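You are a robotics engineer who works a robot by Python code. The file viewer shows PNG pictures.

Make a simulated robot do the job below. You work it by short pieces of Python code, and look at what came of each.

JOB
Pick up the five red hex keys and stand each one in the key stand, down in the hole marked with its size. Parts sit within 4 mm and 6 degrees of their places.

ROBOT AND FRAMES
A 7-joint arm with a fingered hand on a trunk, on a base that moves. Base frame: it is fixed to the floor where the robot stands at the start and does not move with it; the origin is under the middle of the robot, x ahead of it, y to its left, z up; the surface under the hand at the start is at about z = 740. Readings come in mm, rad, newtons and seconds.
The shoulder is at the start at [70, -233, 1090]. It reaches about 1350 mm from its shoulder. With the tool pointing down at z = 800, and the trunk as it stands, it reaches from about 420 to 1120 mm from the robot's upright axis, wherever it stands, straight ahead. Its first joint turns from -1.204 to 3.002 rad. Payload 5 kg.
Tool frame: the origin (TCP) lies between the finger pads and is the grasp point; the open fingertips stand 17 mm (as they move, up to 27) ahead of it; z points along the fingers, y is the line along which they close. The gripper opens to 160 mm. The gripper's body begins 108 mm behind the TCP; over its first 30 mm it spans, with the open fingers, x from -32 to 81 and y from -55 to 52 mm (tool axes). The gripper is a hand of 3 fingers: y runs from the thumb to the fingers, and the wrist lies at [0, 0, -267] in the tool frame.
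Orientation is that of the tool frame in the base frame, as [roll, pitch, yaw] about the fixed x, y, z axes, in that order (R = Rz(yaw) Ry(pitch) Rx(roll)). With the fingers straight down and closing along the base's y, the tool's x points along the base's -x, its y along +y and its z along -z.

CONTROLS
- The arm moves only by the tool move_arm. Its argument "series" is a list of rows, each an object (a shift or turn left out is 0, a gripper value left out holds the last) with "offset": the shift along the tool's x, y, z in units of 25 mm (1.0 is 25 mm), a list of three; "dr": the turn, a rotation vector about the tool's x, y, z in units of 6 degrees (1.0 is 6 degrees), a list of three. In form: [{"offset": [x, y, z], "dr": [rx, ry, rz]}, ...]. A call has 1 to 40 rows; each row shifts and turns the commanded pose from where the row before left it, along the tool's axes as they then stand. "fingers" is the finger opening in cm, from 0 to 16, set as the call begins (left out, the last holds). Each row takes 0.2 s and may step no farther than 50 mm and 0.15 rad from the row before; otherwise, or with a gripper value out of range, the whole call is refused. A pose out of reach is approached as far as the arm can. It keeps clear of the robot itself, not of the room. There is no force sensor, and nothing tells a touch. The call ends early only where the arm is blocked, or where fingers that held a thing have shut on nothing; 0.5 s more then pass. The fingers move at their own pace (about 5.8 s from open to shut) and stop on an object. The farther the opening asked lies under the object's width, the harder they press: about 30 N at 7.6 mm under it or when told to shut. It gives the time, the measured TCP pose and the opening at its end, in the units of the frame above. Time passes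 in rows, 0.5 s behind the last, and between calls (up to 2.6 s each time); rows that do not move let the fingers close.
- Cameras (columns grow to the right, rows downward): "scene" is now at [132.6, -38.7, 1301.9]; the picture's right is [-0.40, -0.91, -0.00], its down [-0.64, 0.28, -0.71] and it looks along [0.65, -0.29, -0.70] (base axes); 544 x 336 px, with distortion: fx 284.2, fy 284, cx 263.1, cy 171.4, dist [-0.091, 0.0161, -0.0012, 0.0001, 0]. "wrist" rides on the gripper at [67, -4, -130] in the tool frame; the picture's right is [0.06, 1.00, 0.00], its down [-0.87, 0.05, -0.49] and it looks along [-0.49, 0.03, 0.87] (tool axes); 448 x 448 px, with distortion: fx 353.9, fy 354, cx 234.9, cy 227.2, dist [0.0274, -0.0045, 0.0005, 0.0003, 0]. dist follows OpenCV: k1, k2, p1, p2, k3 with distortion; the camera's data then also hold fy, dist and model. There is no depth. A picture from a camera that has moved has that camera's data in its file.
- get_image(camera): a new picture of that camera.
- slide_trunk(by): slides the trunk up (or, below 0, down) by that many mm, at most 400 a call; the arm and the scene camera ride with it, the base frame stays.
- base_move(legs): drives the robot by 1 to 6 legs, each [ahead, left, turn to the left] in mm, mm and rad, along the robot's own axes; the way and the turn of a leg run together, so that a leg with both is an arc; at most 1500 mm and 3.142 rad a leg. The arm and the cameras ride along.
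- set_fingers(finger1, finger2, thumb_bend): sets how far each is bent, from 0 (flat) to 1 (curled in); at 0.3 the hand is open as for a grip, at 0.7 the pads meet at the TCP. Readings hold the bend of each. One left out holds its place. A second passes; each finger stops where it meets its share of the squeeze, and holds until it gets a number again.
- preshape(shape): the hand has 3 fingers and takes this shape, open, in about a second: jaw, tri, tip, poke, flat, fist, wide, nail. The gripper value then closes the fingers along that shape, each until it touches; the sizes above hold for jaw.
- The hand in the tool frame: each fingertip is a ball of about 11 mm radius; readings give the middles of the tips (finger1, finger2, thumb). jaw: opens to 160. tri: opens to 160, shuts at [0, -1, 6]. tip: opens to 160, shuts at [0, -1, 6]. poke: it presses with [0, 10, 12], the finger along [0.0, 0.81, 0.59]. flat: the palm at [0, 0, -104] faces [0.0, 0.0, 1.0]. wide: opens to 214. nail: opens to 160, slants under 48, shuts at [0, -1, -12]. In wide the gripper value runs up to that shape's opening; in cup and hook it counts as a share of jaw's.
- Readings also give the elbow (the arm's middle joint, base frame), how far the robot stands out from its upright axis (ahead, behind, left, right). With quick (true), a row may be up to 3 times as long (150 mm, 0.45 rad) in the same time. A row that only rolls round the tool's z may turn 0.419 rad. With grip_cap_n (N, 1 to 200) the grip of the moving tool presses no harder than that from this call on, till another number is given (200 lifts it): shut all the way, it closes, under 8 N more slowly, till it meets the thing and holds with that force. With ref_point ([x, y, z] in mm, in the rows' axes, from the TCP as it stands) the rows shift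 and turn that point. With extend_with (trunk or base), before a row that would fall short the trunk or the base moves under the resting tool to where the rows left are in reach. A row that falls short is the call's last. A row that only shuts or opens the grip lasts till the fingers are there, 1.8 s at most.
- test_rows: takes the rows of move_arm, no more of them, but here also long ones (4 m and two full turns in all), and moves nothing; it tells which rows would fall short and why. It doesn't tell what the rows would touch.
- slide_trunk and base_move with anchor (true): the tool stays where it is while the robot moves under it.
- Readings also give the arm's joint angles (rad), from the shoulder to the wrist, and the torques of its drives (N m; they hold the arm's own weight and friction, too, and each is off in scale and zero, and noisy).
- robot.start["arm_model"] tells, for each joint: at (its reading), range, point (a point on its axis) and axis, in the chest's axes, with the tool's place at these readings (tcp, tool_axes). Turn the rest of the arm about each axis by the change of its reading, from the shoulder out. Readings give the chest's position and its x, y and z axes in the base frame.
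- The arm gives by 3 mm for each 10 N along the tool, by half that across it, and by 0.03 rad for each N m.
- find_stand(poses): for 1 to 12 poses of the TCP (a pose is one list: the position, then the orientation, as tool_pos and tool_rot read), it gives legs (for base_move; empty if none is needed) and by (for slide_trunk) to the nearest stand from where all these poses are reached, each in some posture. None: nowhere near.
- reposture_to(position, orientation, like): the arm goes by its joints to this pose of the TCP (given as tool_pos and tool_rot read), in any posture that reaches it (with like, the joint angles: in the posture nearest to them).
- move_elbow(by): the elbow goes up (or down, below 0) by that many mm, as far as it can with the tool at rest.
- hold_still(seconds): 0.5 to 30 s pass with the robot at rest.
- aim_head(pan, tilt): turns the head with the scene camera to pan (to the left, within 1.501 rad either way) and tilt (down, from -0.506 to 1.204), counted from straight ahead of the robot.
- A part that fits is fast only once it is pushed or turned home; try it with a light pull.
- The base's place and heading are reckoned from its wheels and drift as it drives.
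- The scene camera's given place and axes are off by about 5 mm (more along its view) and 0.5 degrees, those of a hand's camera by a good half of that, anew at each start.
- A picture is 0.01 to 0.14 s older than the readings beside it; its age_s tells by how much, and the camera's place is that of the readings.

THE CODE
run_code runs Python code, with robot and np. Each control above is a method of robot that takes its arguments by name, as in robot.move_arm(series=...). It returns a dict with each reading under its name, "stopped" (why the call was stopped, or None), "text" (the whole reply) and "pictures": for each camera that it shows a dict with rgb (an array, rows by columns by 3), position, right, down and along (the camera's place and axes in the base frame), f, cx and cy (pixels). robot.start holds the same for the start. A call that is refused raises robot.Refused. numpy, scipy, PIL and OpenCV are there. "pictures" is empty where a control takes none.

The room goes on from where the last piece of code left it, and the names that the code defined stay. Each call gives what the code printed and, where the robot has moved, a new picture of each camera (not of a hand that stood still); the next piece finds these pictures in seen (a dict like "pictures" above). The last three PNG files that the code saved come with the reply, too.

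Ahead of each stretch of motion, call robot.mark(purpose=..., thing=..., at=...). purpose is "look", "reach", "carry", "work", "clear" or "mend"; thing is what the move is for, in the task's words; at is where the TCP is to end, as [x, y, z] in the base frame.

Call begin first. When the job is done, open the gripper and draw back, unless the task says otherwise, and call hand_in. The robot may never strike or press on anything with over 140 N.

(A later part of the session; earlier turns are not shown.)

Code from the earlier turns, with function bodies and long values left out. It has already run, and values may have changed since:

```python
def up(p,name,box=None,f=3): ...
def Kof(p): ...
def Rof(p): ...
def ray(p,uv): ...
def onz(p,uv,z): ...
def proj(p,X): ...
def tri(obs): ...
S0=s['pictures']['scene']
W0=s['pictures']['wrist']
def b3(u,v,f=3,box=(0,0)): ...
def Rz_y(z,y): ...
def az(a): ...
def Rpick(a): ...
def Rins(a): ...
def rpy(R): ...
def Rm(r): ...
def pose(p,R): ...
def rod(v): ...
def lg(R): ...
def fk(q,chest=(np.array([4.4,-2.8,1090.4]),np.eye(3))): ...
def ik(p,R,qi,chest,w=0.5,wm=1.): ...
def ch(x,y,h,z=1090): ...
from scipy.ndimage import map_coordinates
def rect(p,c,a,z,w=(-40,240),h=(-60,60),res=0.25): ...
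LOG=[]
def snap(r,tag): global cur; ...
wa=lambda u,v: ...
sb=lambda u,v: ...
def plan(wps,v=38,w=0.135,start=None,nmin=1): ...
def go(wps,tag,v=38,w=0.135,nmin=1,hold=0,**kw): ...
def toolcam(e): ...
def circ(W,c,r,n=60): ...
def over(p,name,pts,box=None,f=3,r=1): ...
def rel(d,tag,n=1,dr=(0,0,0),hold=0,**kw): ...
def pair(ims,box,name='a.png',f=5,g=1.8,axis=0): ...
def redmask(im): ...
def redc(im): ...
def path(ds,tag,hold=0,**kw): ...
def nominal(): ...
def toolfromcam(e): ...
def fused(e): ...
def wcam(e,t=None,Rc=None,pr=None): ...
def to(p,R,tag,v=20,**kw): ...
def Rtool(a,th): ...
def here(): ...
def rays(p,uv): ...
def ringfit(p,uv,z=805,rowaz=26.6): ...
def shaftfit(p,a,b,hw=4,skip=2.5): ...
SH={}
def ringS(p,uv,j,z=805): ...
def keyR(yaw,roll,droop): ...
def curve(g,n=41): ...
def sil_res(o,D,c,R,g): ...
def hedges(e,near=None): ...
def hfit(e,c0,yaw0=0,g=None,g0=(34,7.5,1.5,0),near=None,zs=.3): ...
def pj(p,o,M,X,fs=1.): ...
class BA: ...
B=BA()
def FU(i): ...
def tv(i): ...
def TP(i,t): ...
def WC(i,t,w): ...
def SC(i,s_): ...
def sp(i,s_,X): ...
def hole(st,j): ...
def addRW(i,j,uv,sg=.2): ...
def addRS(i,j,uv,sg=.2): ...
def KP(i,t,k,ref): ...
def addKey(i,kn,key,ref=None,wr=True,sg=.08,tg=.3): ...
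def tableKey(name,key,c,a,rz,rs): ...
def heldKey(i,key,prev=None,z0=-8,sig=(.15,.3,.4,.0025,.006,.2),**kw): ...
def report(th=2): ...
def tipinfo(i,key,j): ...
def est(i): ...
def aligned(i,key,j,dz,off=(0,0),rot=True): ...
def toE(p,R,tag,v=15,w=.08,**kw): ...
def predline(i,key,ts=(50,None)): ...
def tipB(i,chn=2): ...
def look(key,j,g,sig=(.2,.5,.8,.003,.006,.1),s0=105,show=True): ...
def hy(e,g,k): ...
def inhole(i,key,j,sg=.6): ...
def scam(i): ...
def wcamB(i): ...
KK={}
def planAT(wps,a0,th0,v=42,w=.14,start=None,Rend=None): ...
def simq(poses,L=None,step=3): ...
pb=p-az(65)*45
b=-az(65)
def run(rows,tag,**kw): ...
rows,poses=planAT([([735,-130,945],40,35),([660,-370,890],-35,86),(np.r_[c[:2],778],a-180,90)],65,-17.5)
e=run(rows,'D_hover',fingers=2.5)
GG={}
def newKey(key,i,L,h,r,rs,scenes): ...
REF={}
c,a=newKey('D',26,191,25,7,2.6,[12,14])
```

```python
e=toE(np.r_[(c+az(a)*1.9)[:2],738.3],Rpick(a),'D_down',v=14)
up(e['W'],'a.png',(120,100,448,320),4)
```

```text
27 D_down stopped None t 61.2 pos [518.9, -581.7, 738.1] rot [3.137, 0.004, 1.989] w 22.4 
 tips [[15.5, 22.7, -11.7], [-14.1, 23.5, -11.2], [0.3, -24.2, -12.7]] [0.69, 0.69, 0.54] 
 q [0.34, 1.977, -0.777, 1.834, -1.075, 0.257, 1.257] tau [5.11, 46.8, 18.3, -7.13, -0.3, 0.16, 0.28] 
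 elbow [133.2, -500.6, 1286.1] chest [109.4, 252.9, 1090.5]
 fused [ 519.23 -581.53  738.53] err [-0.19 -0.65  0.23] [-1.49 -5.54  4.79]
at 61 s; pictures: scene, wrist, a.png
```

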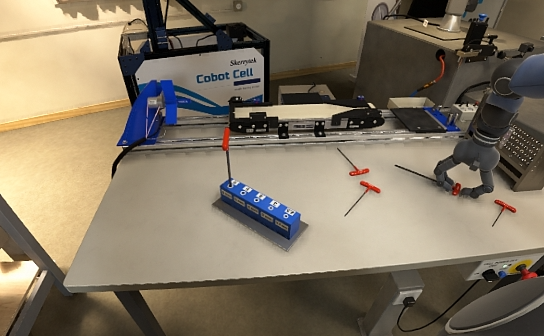

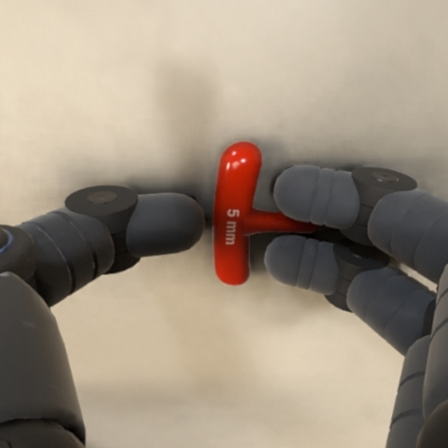

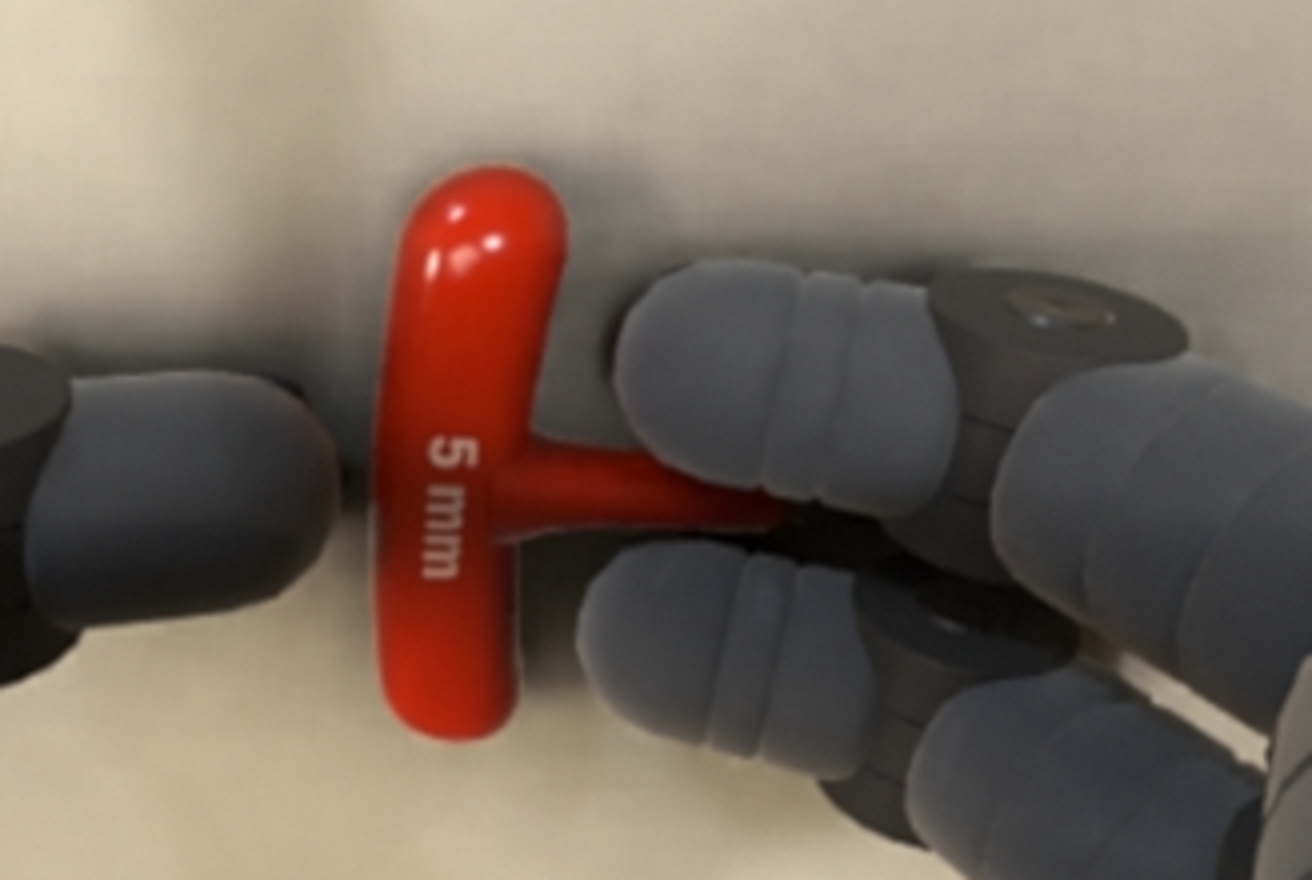

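```python
print(hfit(e,np.array([0,-2,-7.2]),g=GG['D'],zs=3));addKey(27,'Dt','D',REF['D'])
e=rel([0,0,-1.2],'D_grip',n=1,hold=4,fingers=0,grip_cap_n=9)
print(hfit(e,np.array([0,-2,-7.8]),g=GG['D'],zs=3))
robot.mark(purpose='carry',thing='5 mm red hex key, to the hole marked 5',at=[738,27,948])
if 9<e['r']['grip_width']<16:
    e=path([[0,0,5],[0,0,8],[0,0,8],[0,0,8]],'D_lift');print(hfit(e,np.array([0,-2,-7.8]),g=GG['D'],zs=3))
pair([LOG[-2]['W'],e['W']],(120,100,448,320),f=3,g=1.4);pair([LOG[-2]['S'],e['S']],(380,140,500,210),'b.png',f=8,g=1.1)
```

```text
(array([ 0.26, -2.53, -7.63,  0.01,  0.  , 23.72,  7.26,  1.67,  0.01]), np.float64(0.21309471525782284), np.int64(133))
28 D_grip stopped None t 62.7 pos [519.2, -582.5, 737.3] rot [3.137, 0.004, 1.989] w 12.3 
 tips [[14.6, 16.0, -12.1], [-15.3, 15.7, -11.7], [-0.1, -17.5, -13.7]] [0.72, 0.72, 0.58] 
 q [0.34, 1.976, -0.778, 1.836, -1.073, 0.255, 1.258] tau [4.3, 46.23, 17.5, -7.37, -0.74, 0.25, 0.19] 
 elbow [135.3, -498.7, 1286.7] chest [109.4, 253.1, 1090.5]
 cam [ 488.9 -521.9  868.6] [  67.16   -2.47 -131.58]
(array([ 0.11, -2.59, -8.43,  0.01,  0.  , 23.72,  7.26,  1.67,  0.01]), np.float64(0.22106705325974077), np.int64(65))
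29 D_lift stopped None t 63.9 pos [519.4, -581.7, 765.6] rot [3.137, 0.004, 1.989] w 11.9 
 tips [[14.6, 16.0, -12.1], [-15.3, 15.7, -11.7], [-0.4, -17.2, -14.5]] [0.72, 0.72, 0.58] 
 q [0.346, 2.004, -0.75, 1.84, -1.103, 0.286, 1.255] tau [4.7, 47.18, 19.06, -8.23, -0.33, 0.25, 0.19] 
 elbow [127.1, -492.3, 1302.2] chest [109.4, 253.0, 1090.5]
 cam [ 488.3 -521.3  896.4] [  67.3    -3.29 -131.09]
(array([ 0.02, -2.61, -7.98,  0.02,  0.  , 23.72,  7.26,  1.67,  0.01]), np.float64(0.22301304410445222), np.int64(68))
at 64 s; pictures: scene, wrist, a.png, b.png
```

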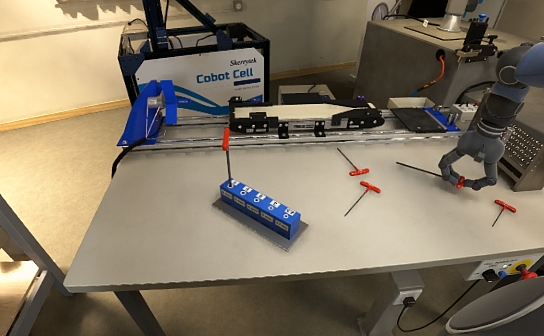

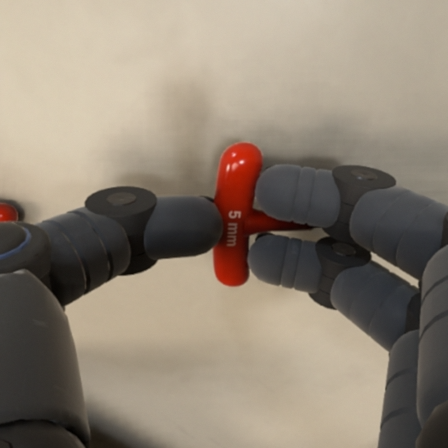

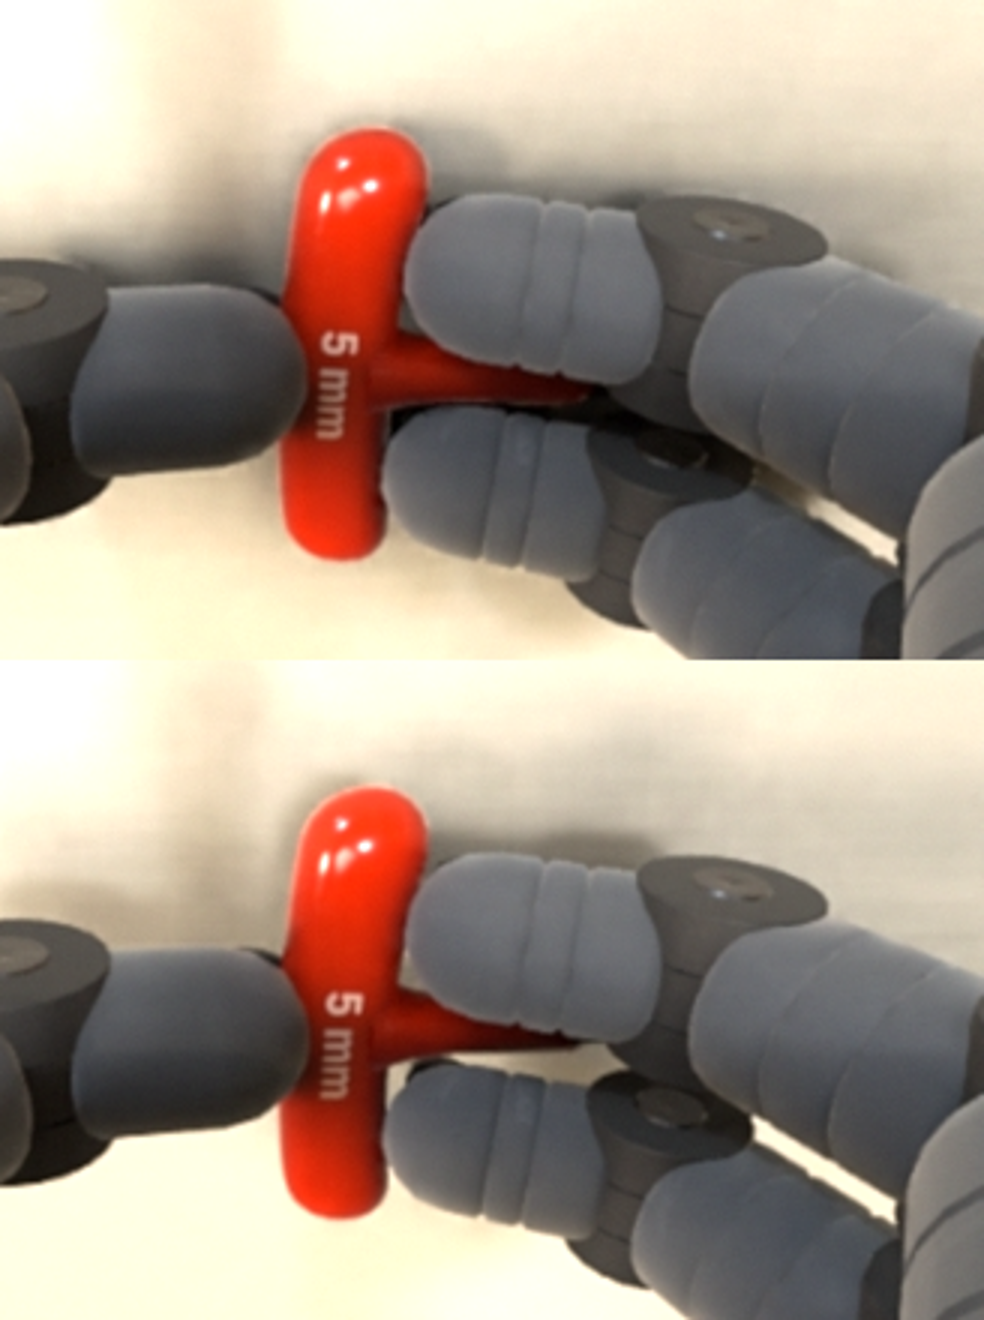

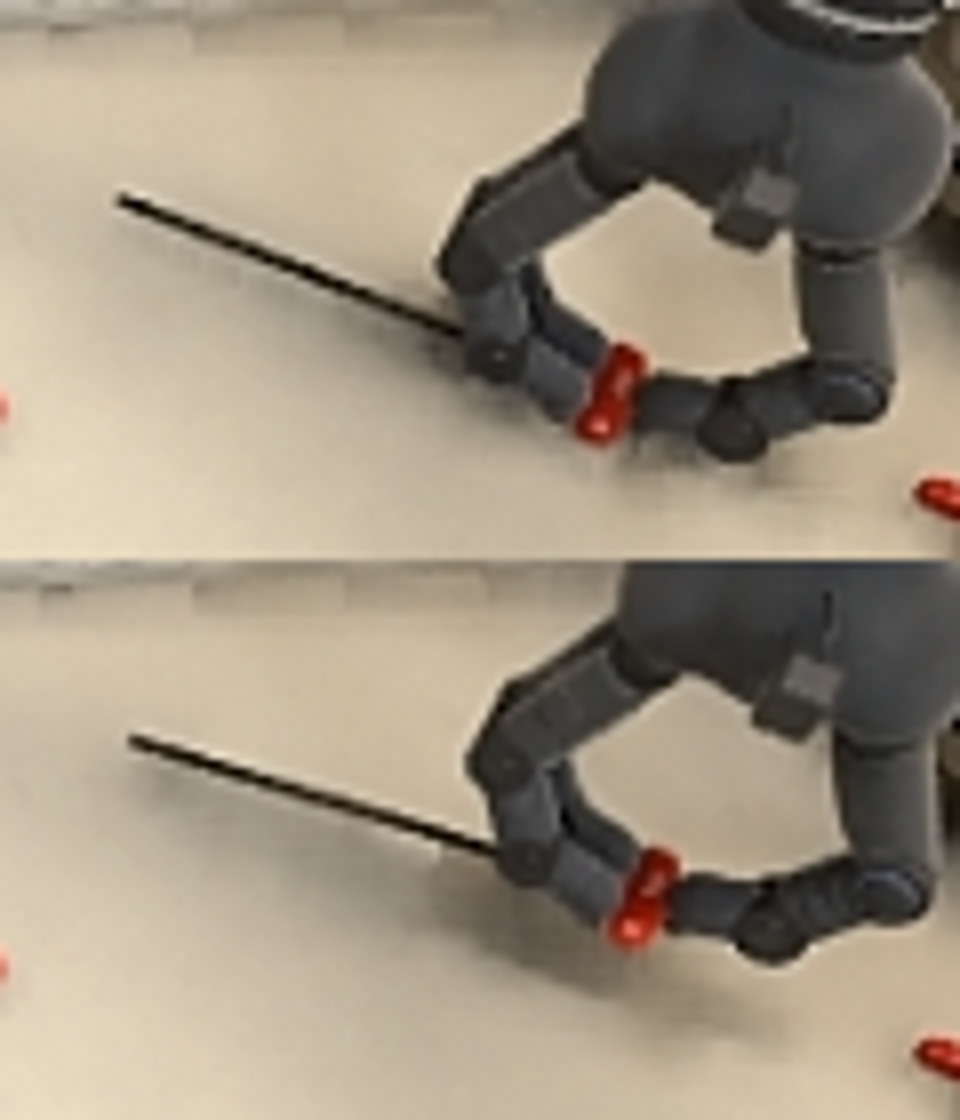

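```python
def findshaft(i,key,s0=80,rng=(-25,25)):
    e=LOG[i];G=e['S']['rgb'].astype(float).mean(2);best=None;k0=B.v['k',i].copy();L=B.v['g',key][0]
    for d in np.arange(*rng,.25):
        for yw in(-1,-.5,0,.5,1):
            k=k0.copy();k[5]=np.radians(d);k[3]+=np.radians(yw);c,R=KP(i,B.v['t',i],k,None);u=sp(i,B.v['s'],c+np.outer(np.linspace(s0,L-3,30),R[:,1]));t=u[-1]-u[0];n=np.array([-t[1],t[0]])/np.linalg.norm(t)
            f=lambda q:map_coordinates(G,q.T[::-1],order=1);sc=np.mean(np.minimum(f(u+2.5*n),f(u-2.5*n))-f(u))
            if best is None or sc>best[0]:best=(sc,k)
    B.v['k',i]=best[1];return best[0]
def held(key,prev=None,s0=90,skip=2.5,sg=.12,tg=.35,j=None,sig=(.2,.4,.6,.003,.008,.3),scene=True,rng=(-25,25),i=None,name='a.png'):
    i=len(LOG)-1 if i is None else i;e=LOG[i];k=B.v['k',prev].copy() if prev is not None else np.array([0,-2.4,-7.6,0,0,0])
    x,sd,n=hfit(e,k[:3].copy(),g=GG[key],zs=3);print('handle',x[:3],np.degrees(x[3]).round(2),round(sd,2),n)
    tv(i);B.var(('k',i),[0,-2,-7.5,0,0,0],[3,3,1.5,.03,.02,.5]);B.v['k',i]=k
    if prev is not None:B.F['walk',i]=([('k',i),('k',prev)],lambda a,b:(a-b)/np.array(sig))
    if scene:
        sc=findshaft(i,key,s0,rng);a,b=predline(i,key,(s0,None));SH[i]=shaftfit(e['S'],a,b,hw=3.2,skip=skip);print('shaft',round(sc),SH[i])
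    addKey(i,('k',i),key,sg=sg,tg=tg)
    vs,f=B.F['hw',i];B.F['hw',i]=(vs,lambda *a:f(*a)*np.array([.5,.5,1,1]))
    B.solve(3);r=tipinfo(i,key,j)
    if scene:
        u,v=(int(t) for t in (SH[i][0]+SH[i][1])/2);over(e['S'],name,np.vstack([predline(i,key,(0,s0,None)),SH[i][1]]),(u-50,v-55,u+50,v+40),10,2)
    return r
wps=[([525,-570,815],-148,90),([560,-500,880],-66,85),([620,-380,980],20,50),([690,-150,1030],58,8),([738,27,1030],65,0)]
rows,poses=planAT(wps,a-180,90,v=36,w=.13);simq(poses,195)
rows,_=planAT(wps[:2],a-180,90,v=30,w=.13)
e=run(rows,'D_mid')
held('D',None,j=1,i=28,s0=85,rng=(-3,5));held('D',28,j=1,i=29,s0=85,rng=(0,12));held('D',29,j=1,s0=110,rng=(-8,20))
```

```text
0 [ 520. -581.  766.] [ 0.32  2.   -0.74  1.83 -1.09  0.29  1.25] 0.0 wr [ 515. -553. 1123.] el [ 130. -499. 1297.] [ 698. -502.  767.]
3 [ 527. -566.  822.] [ 0.25  2.09 -0.65  1.86 -1.08  0.38  1.08] 0.0 wr [ 520. -531. 1176.] el [ 134. -477. 1346.] [ 685. -451.  823.]
6 [ 537. -547.  846.] [ 0.18  2.16 -0.6   1.89 -1.03  0.42  0.76] 0.0 wr [ 530. -506. 1199.] el [ 148. -458. 1382.] [ 640. -381.  844.]
9 [ 545. -530.  859.] [ 0.13  2.21 -0.56  1.93 -0.99  0.42  0.44] 0.0 wr [ 536. -481. 1210.] el [ 161. -442. 1407.] [ 579. -338.  852.]
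12 [ 554. -512.  871.] [ 0.11  2.24 -0.54  1.98 -0.95  0.4   0.11] 0.0 wr [ 537. -456. 1221.] el [ 164. -429. 1425.] [ 514. -322.  858.]
15 [ 565. -490.  890.] [ 0.14  2.27 -0.52  2.04 -0.93  0.36 -0.21] 0.0 wr [ 530. -427. 1238.] el [ 154. -419. 1438.] [ 457. -329.  868.]
18 [ 577. -468.  913.] [ 0.23  2.28 -0.53  2.11 -0.9   0.29 -0.52] 0.0 wr [ 504. -401. 1257.] el [ 120. -416. 1439.] [ 421. -359.  872.]
21 [ 590. -444.  937.] [ 0.41  2.27 -0.59  2.18 -0.82  0.24 -0.85] 0.0 wr [ 460. -393. 1268.] el [  62. -422. 1417.] [ 413. -398.  869.]
24 [ 605. -414.  961.] [ 0.62  2.24 -0.72  2.21 -0.71  0.27 -1.19] 0.0 wr [ 415. -408. 1265.] el [   3. -433. 1373.] [ 438. -429.  862.]
27 [ 624. -370.  984.] [ 0.8   2.19 -0.86  2.21 -0.55  0.4  -1.47] 0.0 wr [ 388. -433. 1243.] el [ -31. -450. 1317.] [ 492. -427.  853.]
30 [ 646. -304. 1007.] [ 0.96  2.11 -1.03  2.2  -0.34  0.55 -1.62] 0.0 wr [ 387. -451. 1193.] el [ -34. -474. 1255.] [ 566. -369.  842.]
33 [ 672. -212. 1026.] [ 1.06  1.97 -1.19  2.2  -0.07  0.65 -1.65] 0.0 wr [ 427. -439. 1119.] el [  13. -507. 1192.] [ 641. -253.  838.]
36 [ 701. -110. 1030.] [ 1.07  1.8  -1.23  2.24  0.06  0.6  -1.65] 0.0 wr [ 486. -382. 1066.] el [  95. -532. 1143.] [ 692. -126.  836.]
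39 [ 729.   -7. 1030.] [ 1.07  1.61 -1.22  2.28  0.07  0.46 -1.67] 0.0 wr [ 540. -306. 1039.] el [ 188. -540. 1093.] [728. -10. 835.]
41 [ 738.   27. 1030.] [ 1.07  1.54 -1.21  2.29  0.05  0.39 -1.68] 0.0 wr [ 556. -278. 1034.] el [ 221. -538. 1076.] [738.  27. 835.]
30 D_mid stopped None t 67.3 pos [559.5, -500.2, 879.2] rot [-3.056, -0.002, -2.726] w 7.7 
 tips [[15.6, 14.3, -11.6], [-15.5, 13.4, -11.8], [-0.2, -16.1, -12.8]] [0.73, 0.73, 0.59] 
 q [0.175, 2.217, -0.504, 2.014, -1.031, 0.361, -0.075] tau [8.07, 41.75, 16.19, -10.5, -0.47, 0.01, 0.32] 
 elbow [151.4, -430.0, 1414.1] chest [109.2, 253.2, 1089.6]
handle [ 0.08 -2.59 -8.39] 0.82 0.22 65
shaft 107 (array([428.41, 177.89]), array([394.35, 164.36]), np.float64(0.06516556525513303))
28 tip-hole [ -39.39 -526.62  -65.47] +- [2.2  2.14 1.66] lean [52.59 22.71] key [-0.37 -2.06 -7.42] [ 0.55 -0.19  1.51]
handle [-0.01 -2.62 -7.93] 1.08 0.22 68
shaft 100 (array([430.89, 172.74]), array([395.72, 162.16]), np.float64(0.059853511446419295))
29 tip-hole [ -40.93 -526.99  -54.97] +- [2.11 1.84 1.41] lean [52.3  22.44] key [-0.19 -2.09 -7.81] [ 0.7  -0.07  6.85]
handle [ 0.29 -2.75 -2.55] 0.89 0.2 69
shaft 122 (array([437.6 , 167.36]), array([427.69, 186.49]), np.float64(0.043715329003764715))
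30 tip-hole [-252.88 -345.72   84.24] +- [0.69 1.56 1.36] lean [-22.72  52.58] key [ 0.6  -2.33 -6.43] [ 0.41  0.07 -6.22]
at 67 s; pictures: scene, wrist, a.png
```

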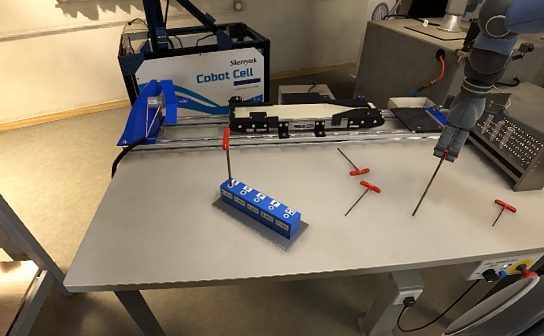

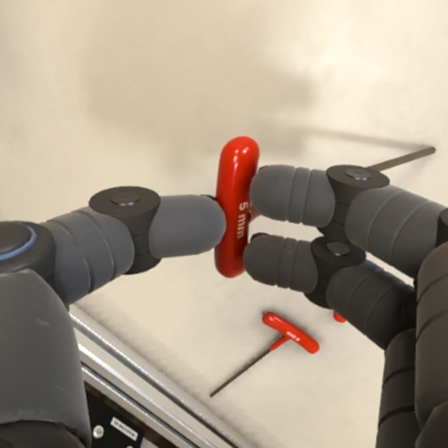

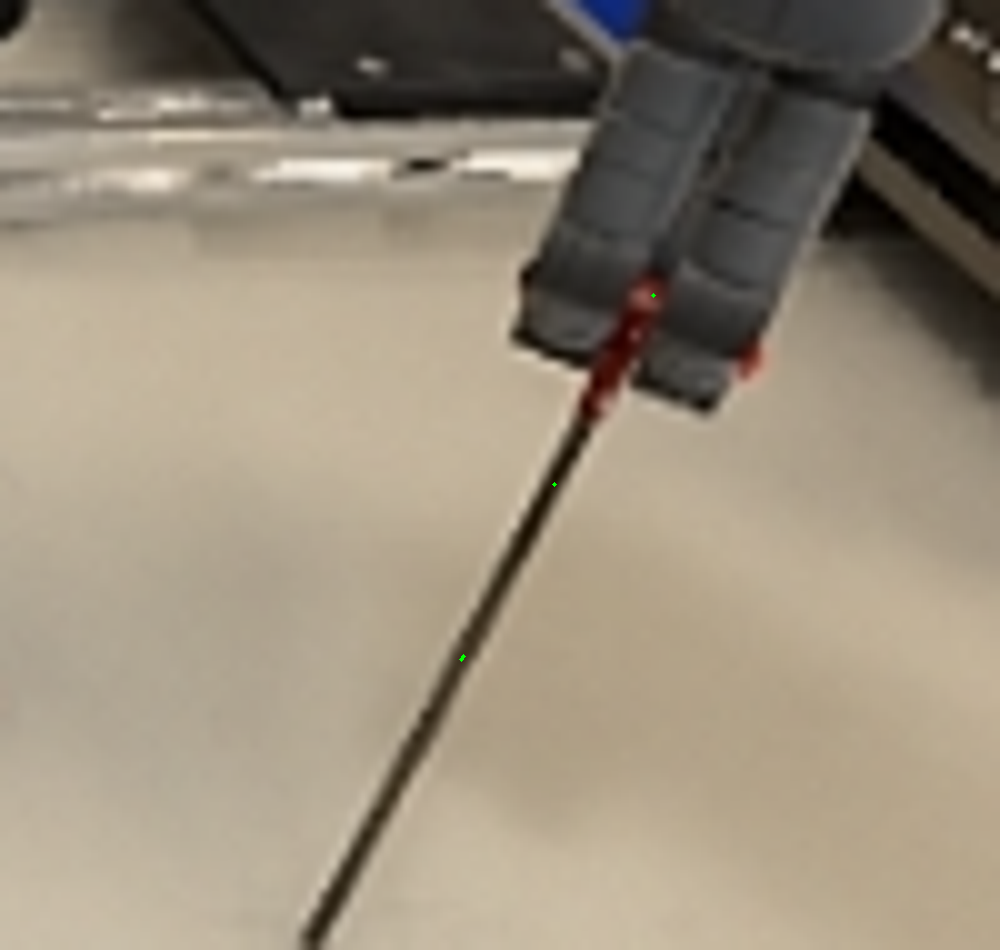

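```python
B.F.pop(('walk',30));B.F['prior',('k',30)]=([('k',30)],lambda x:(x-np.array([0,-2,-3,0,0,.7]))/np.array([3,3,4,.05,.03,.5]))
B.v['k',30]=np.array([0,-2.5,-2.5,0,0,.7])
SH[30]=shaftfit(e['S'],(435.5,171.5),(413.5,215.5),hw=3.5);print(SH[30]);addKey(30,('k',30),'D',sg=.12)
SW={30:shaftfit(e['W'],(390,164),(435,149.5),hw=8)};print(SW)
def addSW(i,key,sg=.3):
    a_,b_,_=SW[i]
    def f2(t,w,k,g):
        c,R=KP(i,t,k,None);u=pj(W0,*WC(i,t,w),[c+R[:,1]*(g[0]-60),c+R[:,1]*g[0]]);d=(u[1]-u[0])/np.linalg.norm(u[1]-u[0]);n_=np.array([-d[1],d[0]]);return np.r_[(u[0]-a_)@n_/sg,(u[1]-b_)@n_/sg,((u[1]-b_)@d+2.5)/1.]
    B.F['sw',i]=([tv(i),'w',('k',i),('g',key)],f2)
addSW(30,'D');B.solve(5);report();tipinfo(30,'D',1);print(B.v['g','D'])
pair([LOG[29]['W'],e['W']],(150,125,330,295),'a.png',f=5,g=1.6,axis=1)
```

```text
(array([435.52, 171.51]), array([412.39, 215.39]), np.float64(0.06190840622819155))
{30: (array([389.86, 163.56]), array([434.92, 148.08]), np.float64(0.15911956118306))}
w [ 0.85 -0.79 -2.33 -0.82 -2.17 -2.62] [0. 0. 0. 0. 0. 0.]
s [ 1.12 -0.46  0.7  -2.99  6.97 -0.47  0.14] [0. 0. 0. 0. 0. 0. 0.]
st [775.48  40.65 806.58  26.39  43.96] [0. 0. 0. 0. 0.]
zt [739.25] [0.]
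{}
30 tip-hole [-227.2  -397.44  -63.87] +- [0.64 0.79 1.32] lean [-15.34  36.92] key [-0.42 -1.81 -2.24] [ 0.77 -0.59 40.84]
[194.49  24.24   0.33]
at 67 s; pictures: a.png
```

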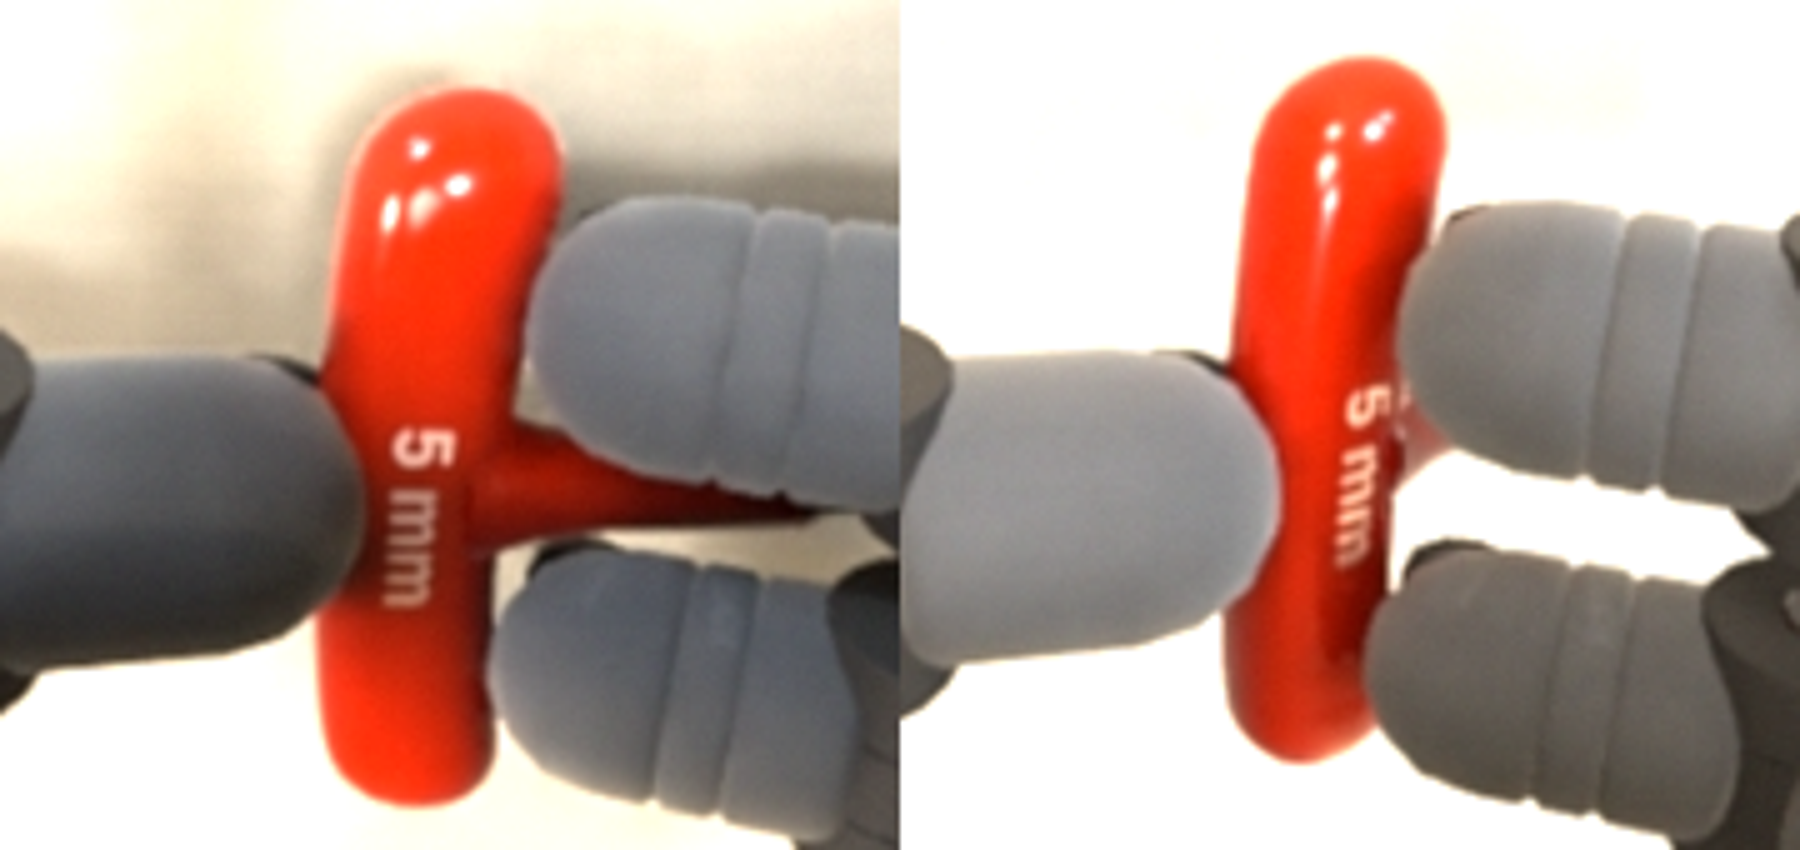

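```python
def intool(i,uv,x=0):
    S=scam(i);o,d=ray(S,uv);p,R=FU(i);o=R.T@(o-p);d=R.T@d;return o+d*(x-o[0])/d[0]
for n,uv,x in [('thumb DIP',(607,312),-12),('thumb PIP',(778,292),-14),('f DIP',(502,650),-26),('f PIP',(612,748),-27)]:print(n,intool(25,b3(*uv,9,(190,90)),x))
p,R=est(30);c,Rk=KP(30,B.v['t',30],B.v['k',30],None);L=B.v['g','D'][0];tip=c+Rk[:,1]*L;kc=B.v['k',30][:3]
u=(c-tip)*[1,1,0];u/=np.linalg.norm(u)
def layp(h,th):
    dz=739.25+h-tip[2];return tip+u*np.sqrt(L*L-dz*dz)+[0,0,dz]-Rtool(-66,th)@kc,-66,th
el=np.degrees(np.arcsin(-Rk[2,1]));print(el,tip)
wps=[layp(L*np.sin(np.radians(el-f))+tip[2]-739.25,85+f) for f in(8,16,24)]+[layp(42,114),layp(14,107)]
rows,poses=planAT(wps,-66,85,v=16,w=.08,start=(p,R));print(len(rows),robot.test_rows(series=rows)['text']);simq(poses,step=2)
for uv in [(1285,205),(1395,200),(1525,345),(1430,350)]:print(onz(S0,b3(*uv),900))
```

```text
thumb DIP [-12.   -50.22 -19.93]
thumb PIP [-14.   -68.28 -57.57]
f DIP [-26.    46.39 -19.95]
f PIP [-27.    69.56 -56.84]
45.745509609542225 [ 508.89 -376.34  742.71]
12 every row is in reach
fingertips at the last pose, as now bent (base frame): [[564.0, -552.0, 767.0], [592.0, -539.0, 767.0], [590.0, -572.0, 760.0]]
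0 [ 560. -500.  880.] [ 0.16  2.21 -0.5   2.   -1.03  0.36 -0.08] 0.0 wr [ 538. -441. 1230.] el [ 151. -439. 1410.] 
2 [ 564. -510.  869.] [ 0.12  2.19 -0.49  1.93 -1.03  0.44 -0.13] 0.0 wr [ 552. -468. 1220.] el [ 166. -446. 1400.] 
4 [ 570. -526.  846.] [-0.    2.15 -0.46  1.79 -1.04  0.61 -0.23] 0.0 wr [ 581. -518. 1194.] el [ 204. -457. 1381.] 
6 [ 576. -538.  821.] [-0.17  2.13 -0.42  1.64 -1.04  0.79 -0.32] 0.0 wr [ 610. -563. 1158.] el [ 250. -463. 1363.] 
8 [ 579. -547.  792.] [-0.33  2.11 -0.37  1.53 -1.01  0.92 -0.38] 0.0 wr [ 631. -593. 1118.] el [ 292. -466. 1342.] 
10 [ 582. -553.  763.] [-0.35  2.09 -0.37  1.54 -0.97  0.86 -0.36] 0.0 wr [ 628. -595. 1093.] el [ 294. -473. 1327.] 
12 [ 582. -554.  752.] [-0.29  2.08 -0.39  1.59 -0.94  0.75 -0.31] 0.0 wr [ 616. -582. 1091.] el [ 278. -477. 1327.] 
[ 742.26 -926.4   900.  ]
[  705.1 -1074.4   900. ]
[ 437.67 -913.48  900.  ]
[ 468.58 -813.7   900.  ]
at 67 s; pictures: scene, wrist
```

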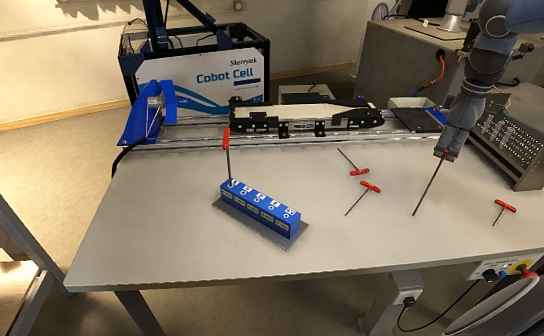

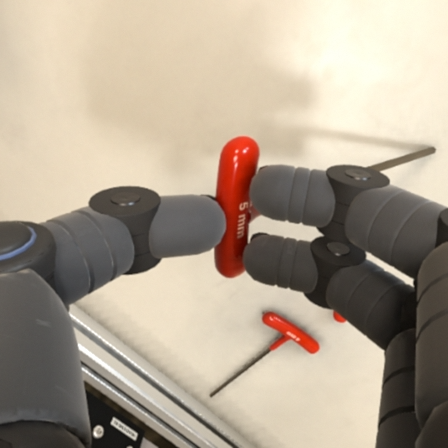

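```python
wps[-1]=layp(13,105)
rows,poses=planAT(wps,-66,85,v=16,w=.08,start=(p,R))
robot.mark(purpose='mend',thing='5 mm red hex key, sagged in the grip: lay it down to grip anew',at=[float(x) for x in poses[-1][0]])
e=run(rows,'D_lay')
up(e['W'],'a.png',(120,100,448,320),4);up(e['S'],'b.png',(380,130,500,230),9)
```

```text
31 D_lay stopped stopped in row 12: the held thing left the tool; the commanded pose is now the measured one t 70.3 pos [581.4, -555.1, 750.6] rot [2.883, 0.001, -2.72] w 0.0 
 tips [[15.8, 7.8, -12.2], [-14.9, 7.1, -11.7], [-0.1, -8.7, -14.4]] [0.75, 0.75, 0.84] 
 q [-0.188, 2.026, -0.394, 1.628, -1.035, 0.654, -0.33] tau [14.28, 47.84, 15.31, -9.69, -0.61, 0.57, 0.25] 
 elbow [249.3, -486.0, 1313.8] chest [109.8, 252.3, 1090.4]
at 70 s; pictures: scene, wrist, a.png, b.png
```

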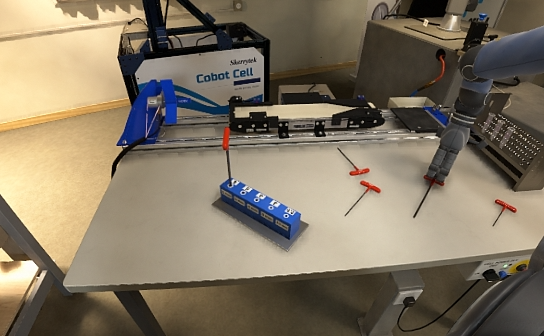

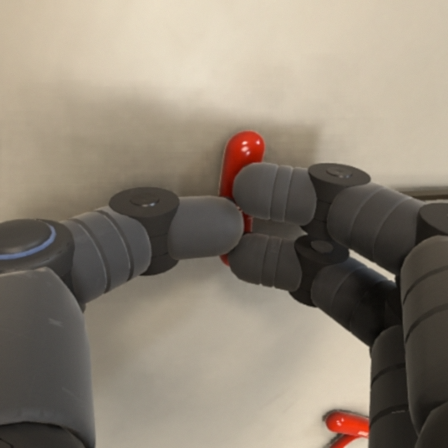

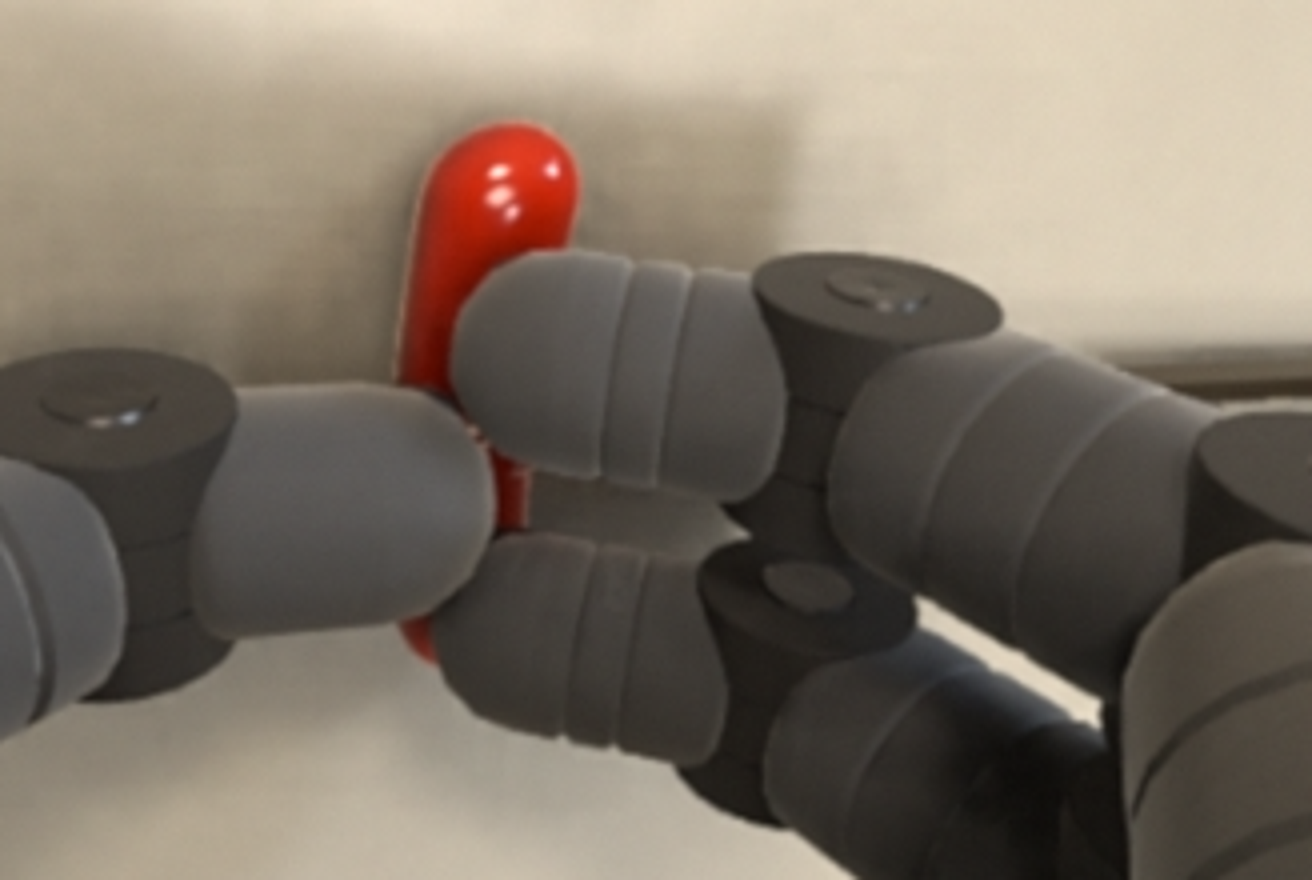

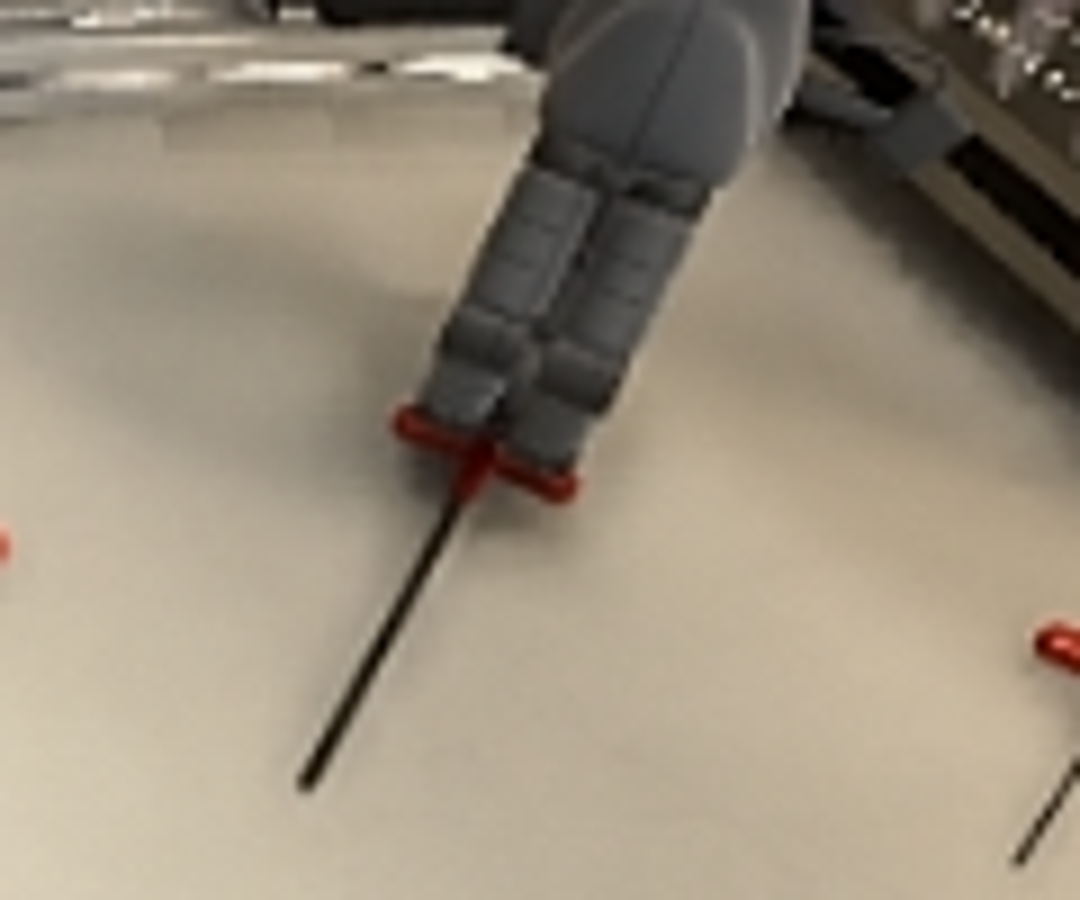

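```python
KK['D']=(np.array([582,-552.5,745.8]),113.5)
robot.mark(purpose='mend',thing='5 mm red hex key: grip anew',at=[581,-552,758])
p,R=here()
e=go([(np.array([581,-552,792.]),Rpick(113.5))],'D_up',v=20,w=.1)
cur=robot.preshape(shape='jaw')
e=path([[0,0,-.3]]*26,'D_hover2',fingers=1.9,grip_cap_n=20)
up(e['W'],'a.png',f=3);up(e['S'],'b.png',(380,110,500,230),9)
```

```text
32 D_up stopped None t 71.9 pos [581.2, -552.5, 791.7] rot [-3.139, 0.001, -2.734] w 0.0 
 tips [[15.1, 5.8, -12.1], [-15.2, 5.3, -12.1], [0.0, -6.6, -12.9]] [0.76, 0.76, 0.83] 
 q [0.028, 2.094, -0.51, 1.836, -0.981, 0.377, -0.176] tau [10.32, 46.44, 17.35, -9.97, -0.45, 0.2, 0.22] 
 elbow [197.8, -469.0, 1355.4] chest [109.4, 252.4, 1090.3]
33 D_hover2 stopped None t 81.5 pos [581.4, -552.9, 785.0] rot [-3.14, 0.001, -2.734] w 19.4 
 tips [[15.2, 19.7, 5.7], [-15.3, 19.6, 5.8], [-0.5, -22.4, 5.0]] [0.66, 0.65, 0.65] 
 q [0.021, 2.086, -0.508, 1.833, -0.977, 0.37, -0.178] tau [11.02, 47.38, 16.6, -9.13, -0.39, 0.24, 0.19] 
 elbow [199.0, -471.0, 1350.0] chest [109.5, 252.5, 1090.3]
 cam [ 522.3 -582.6  913.6] [  65.9    -4.04 -128.66]
at 81 s; pictures: scene, wrist, a.png, b.png
```

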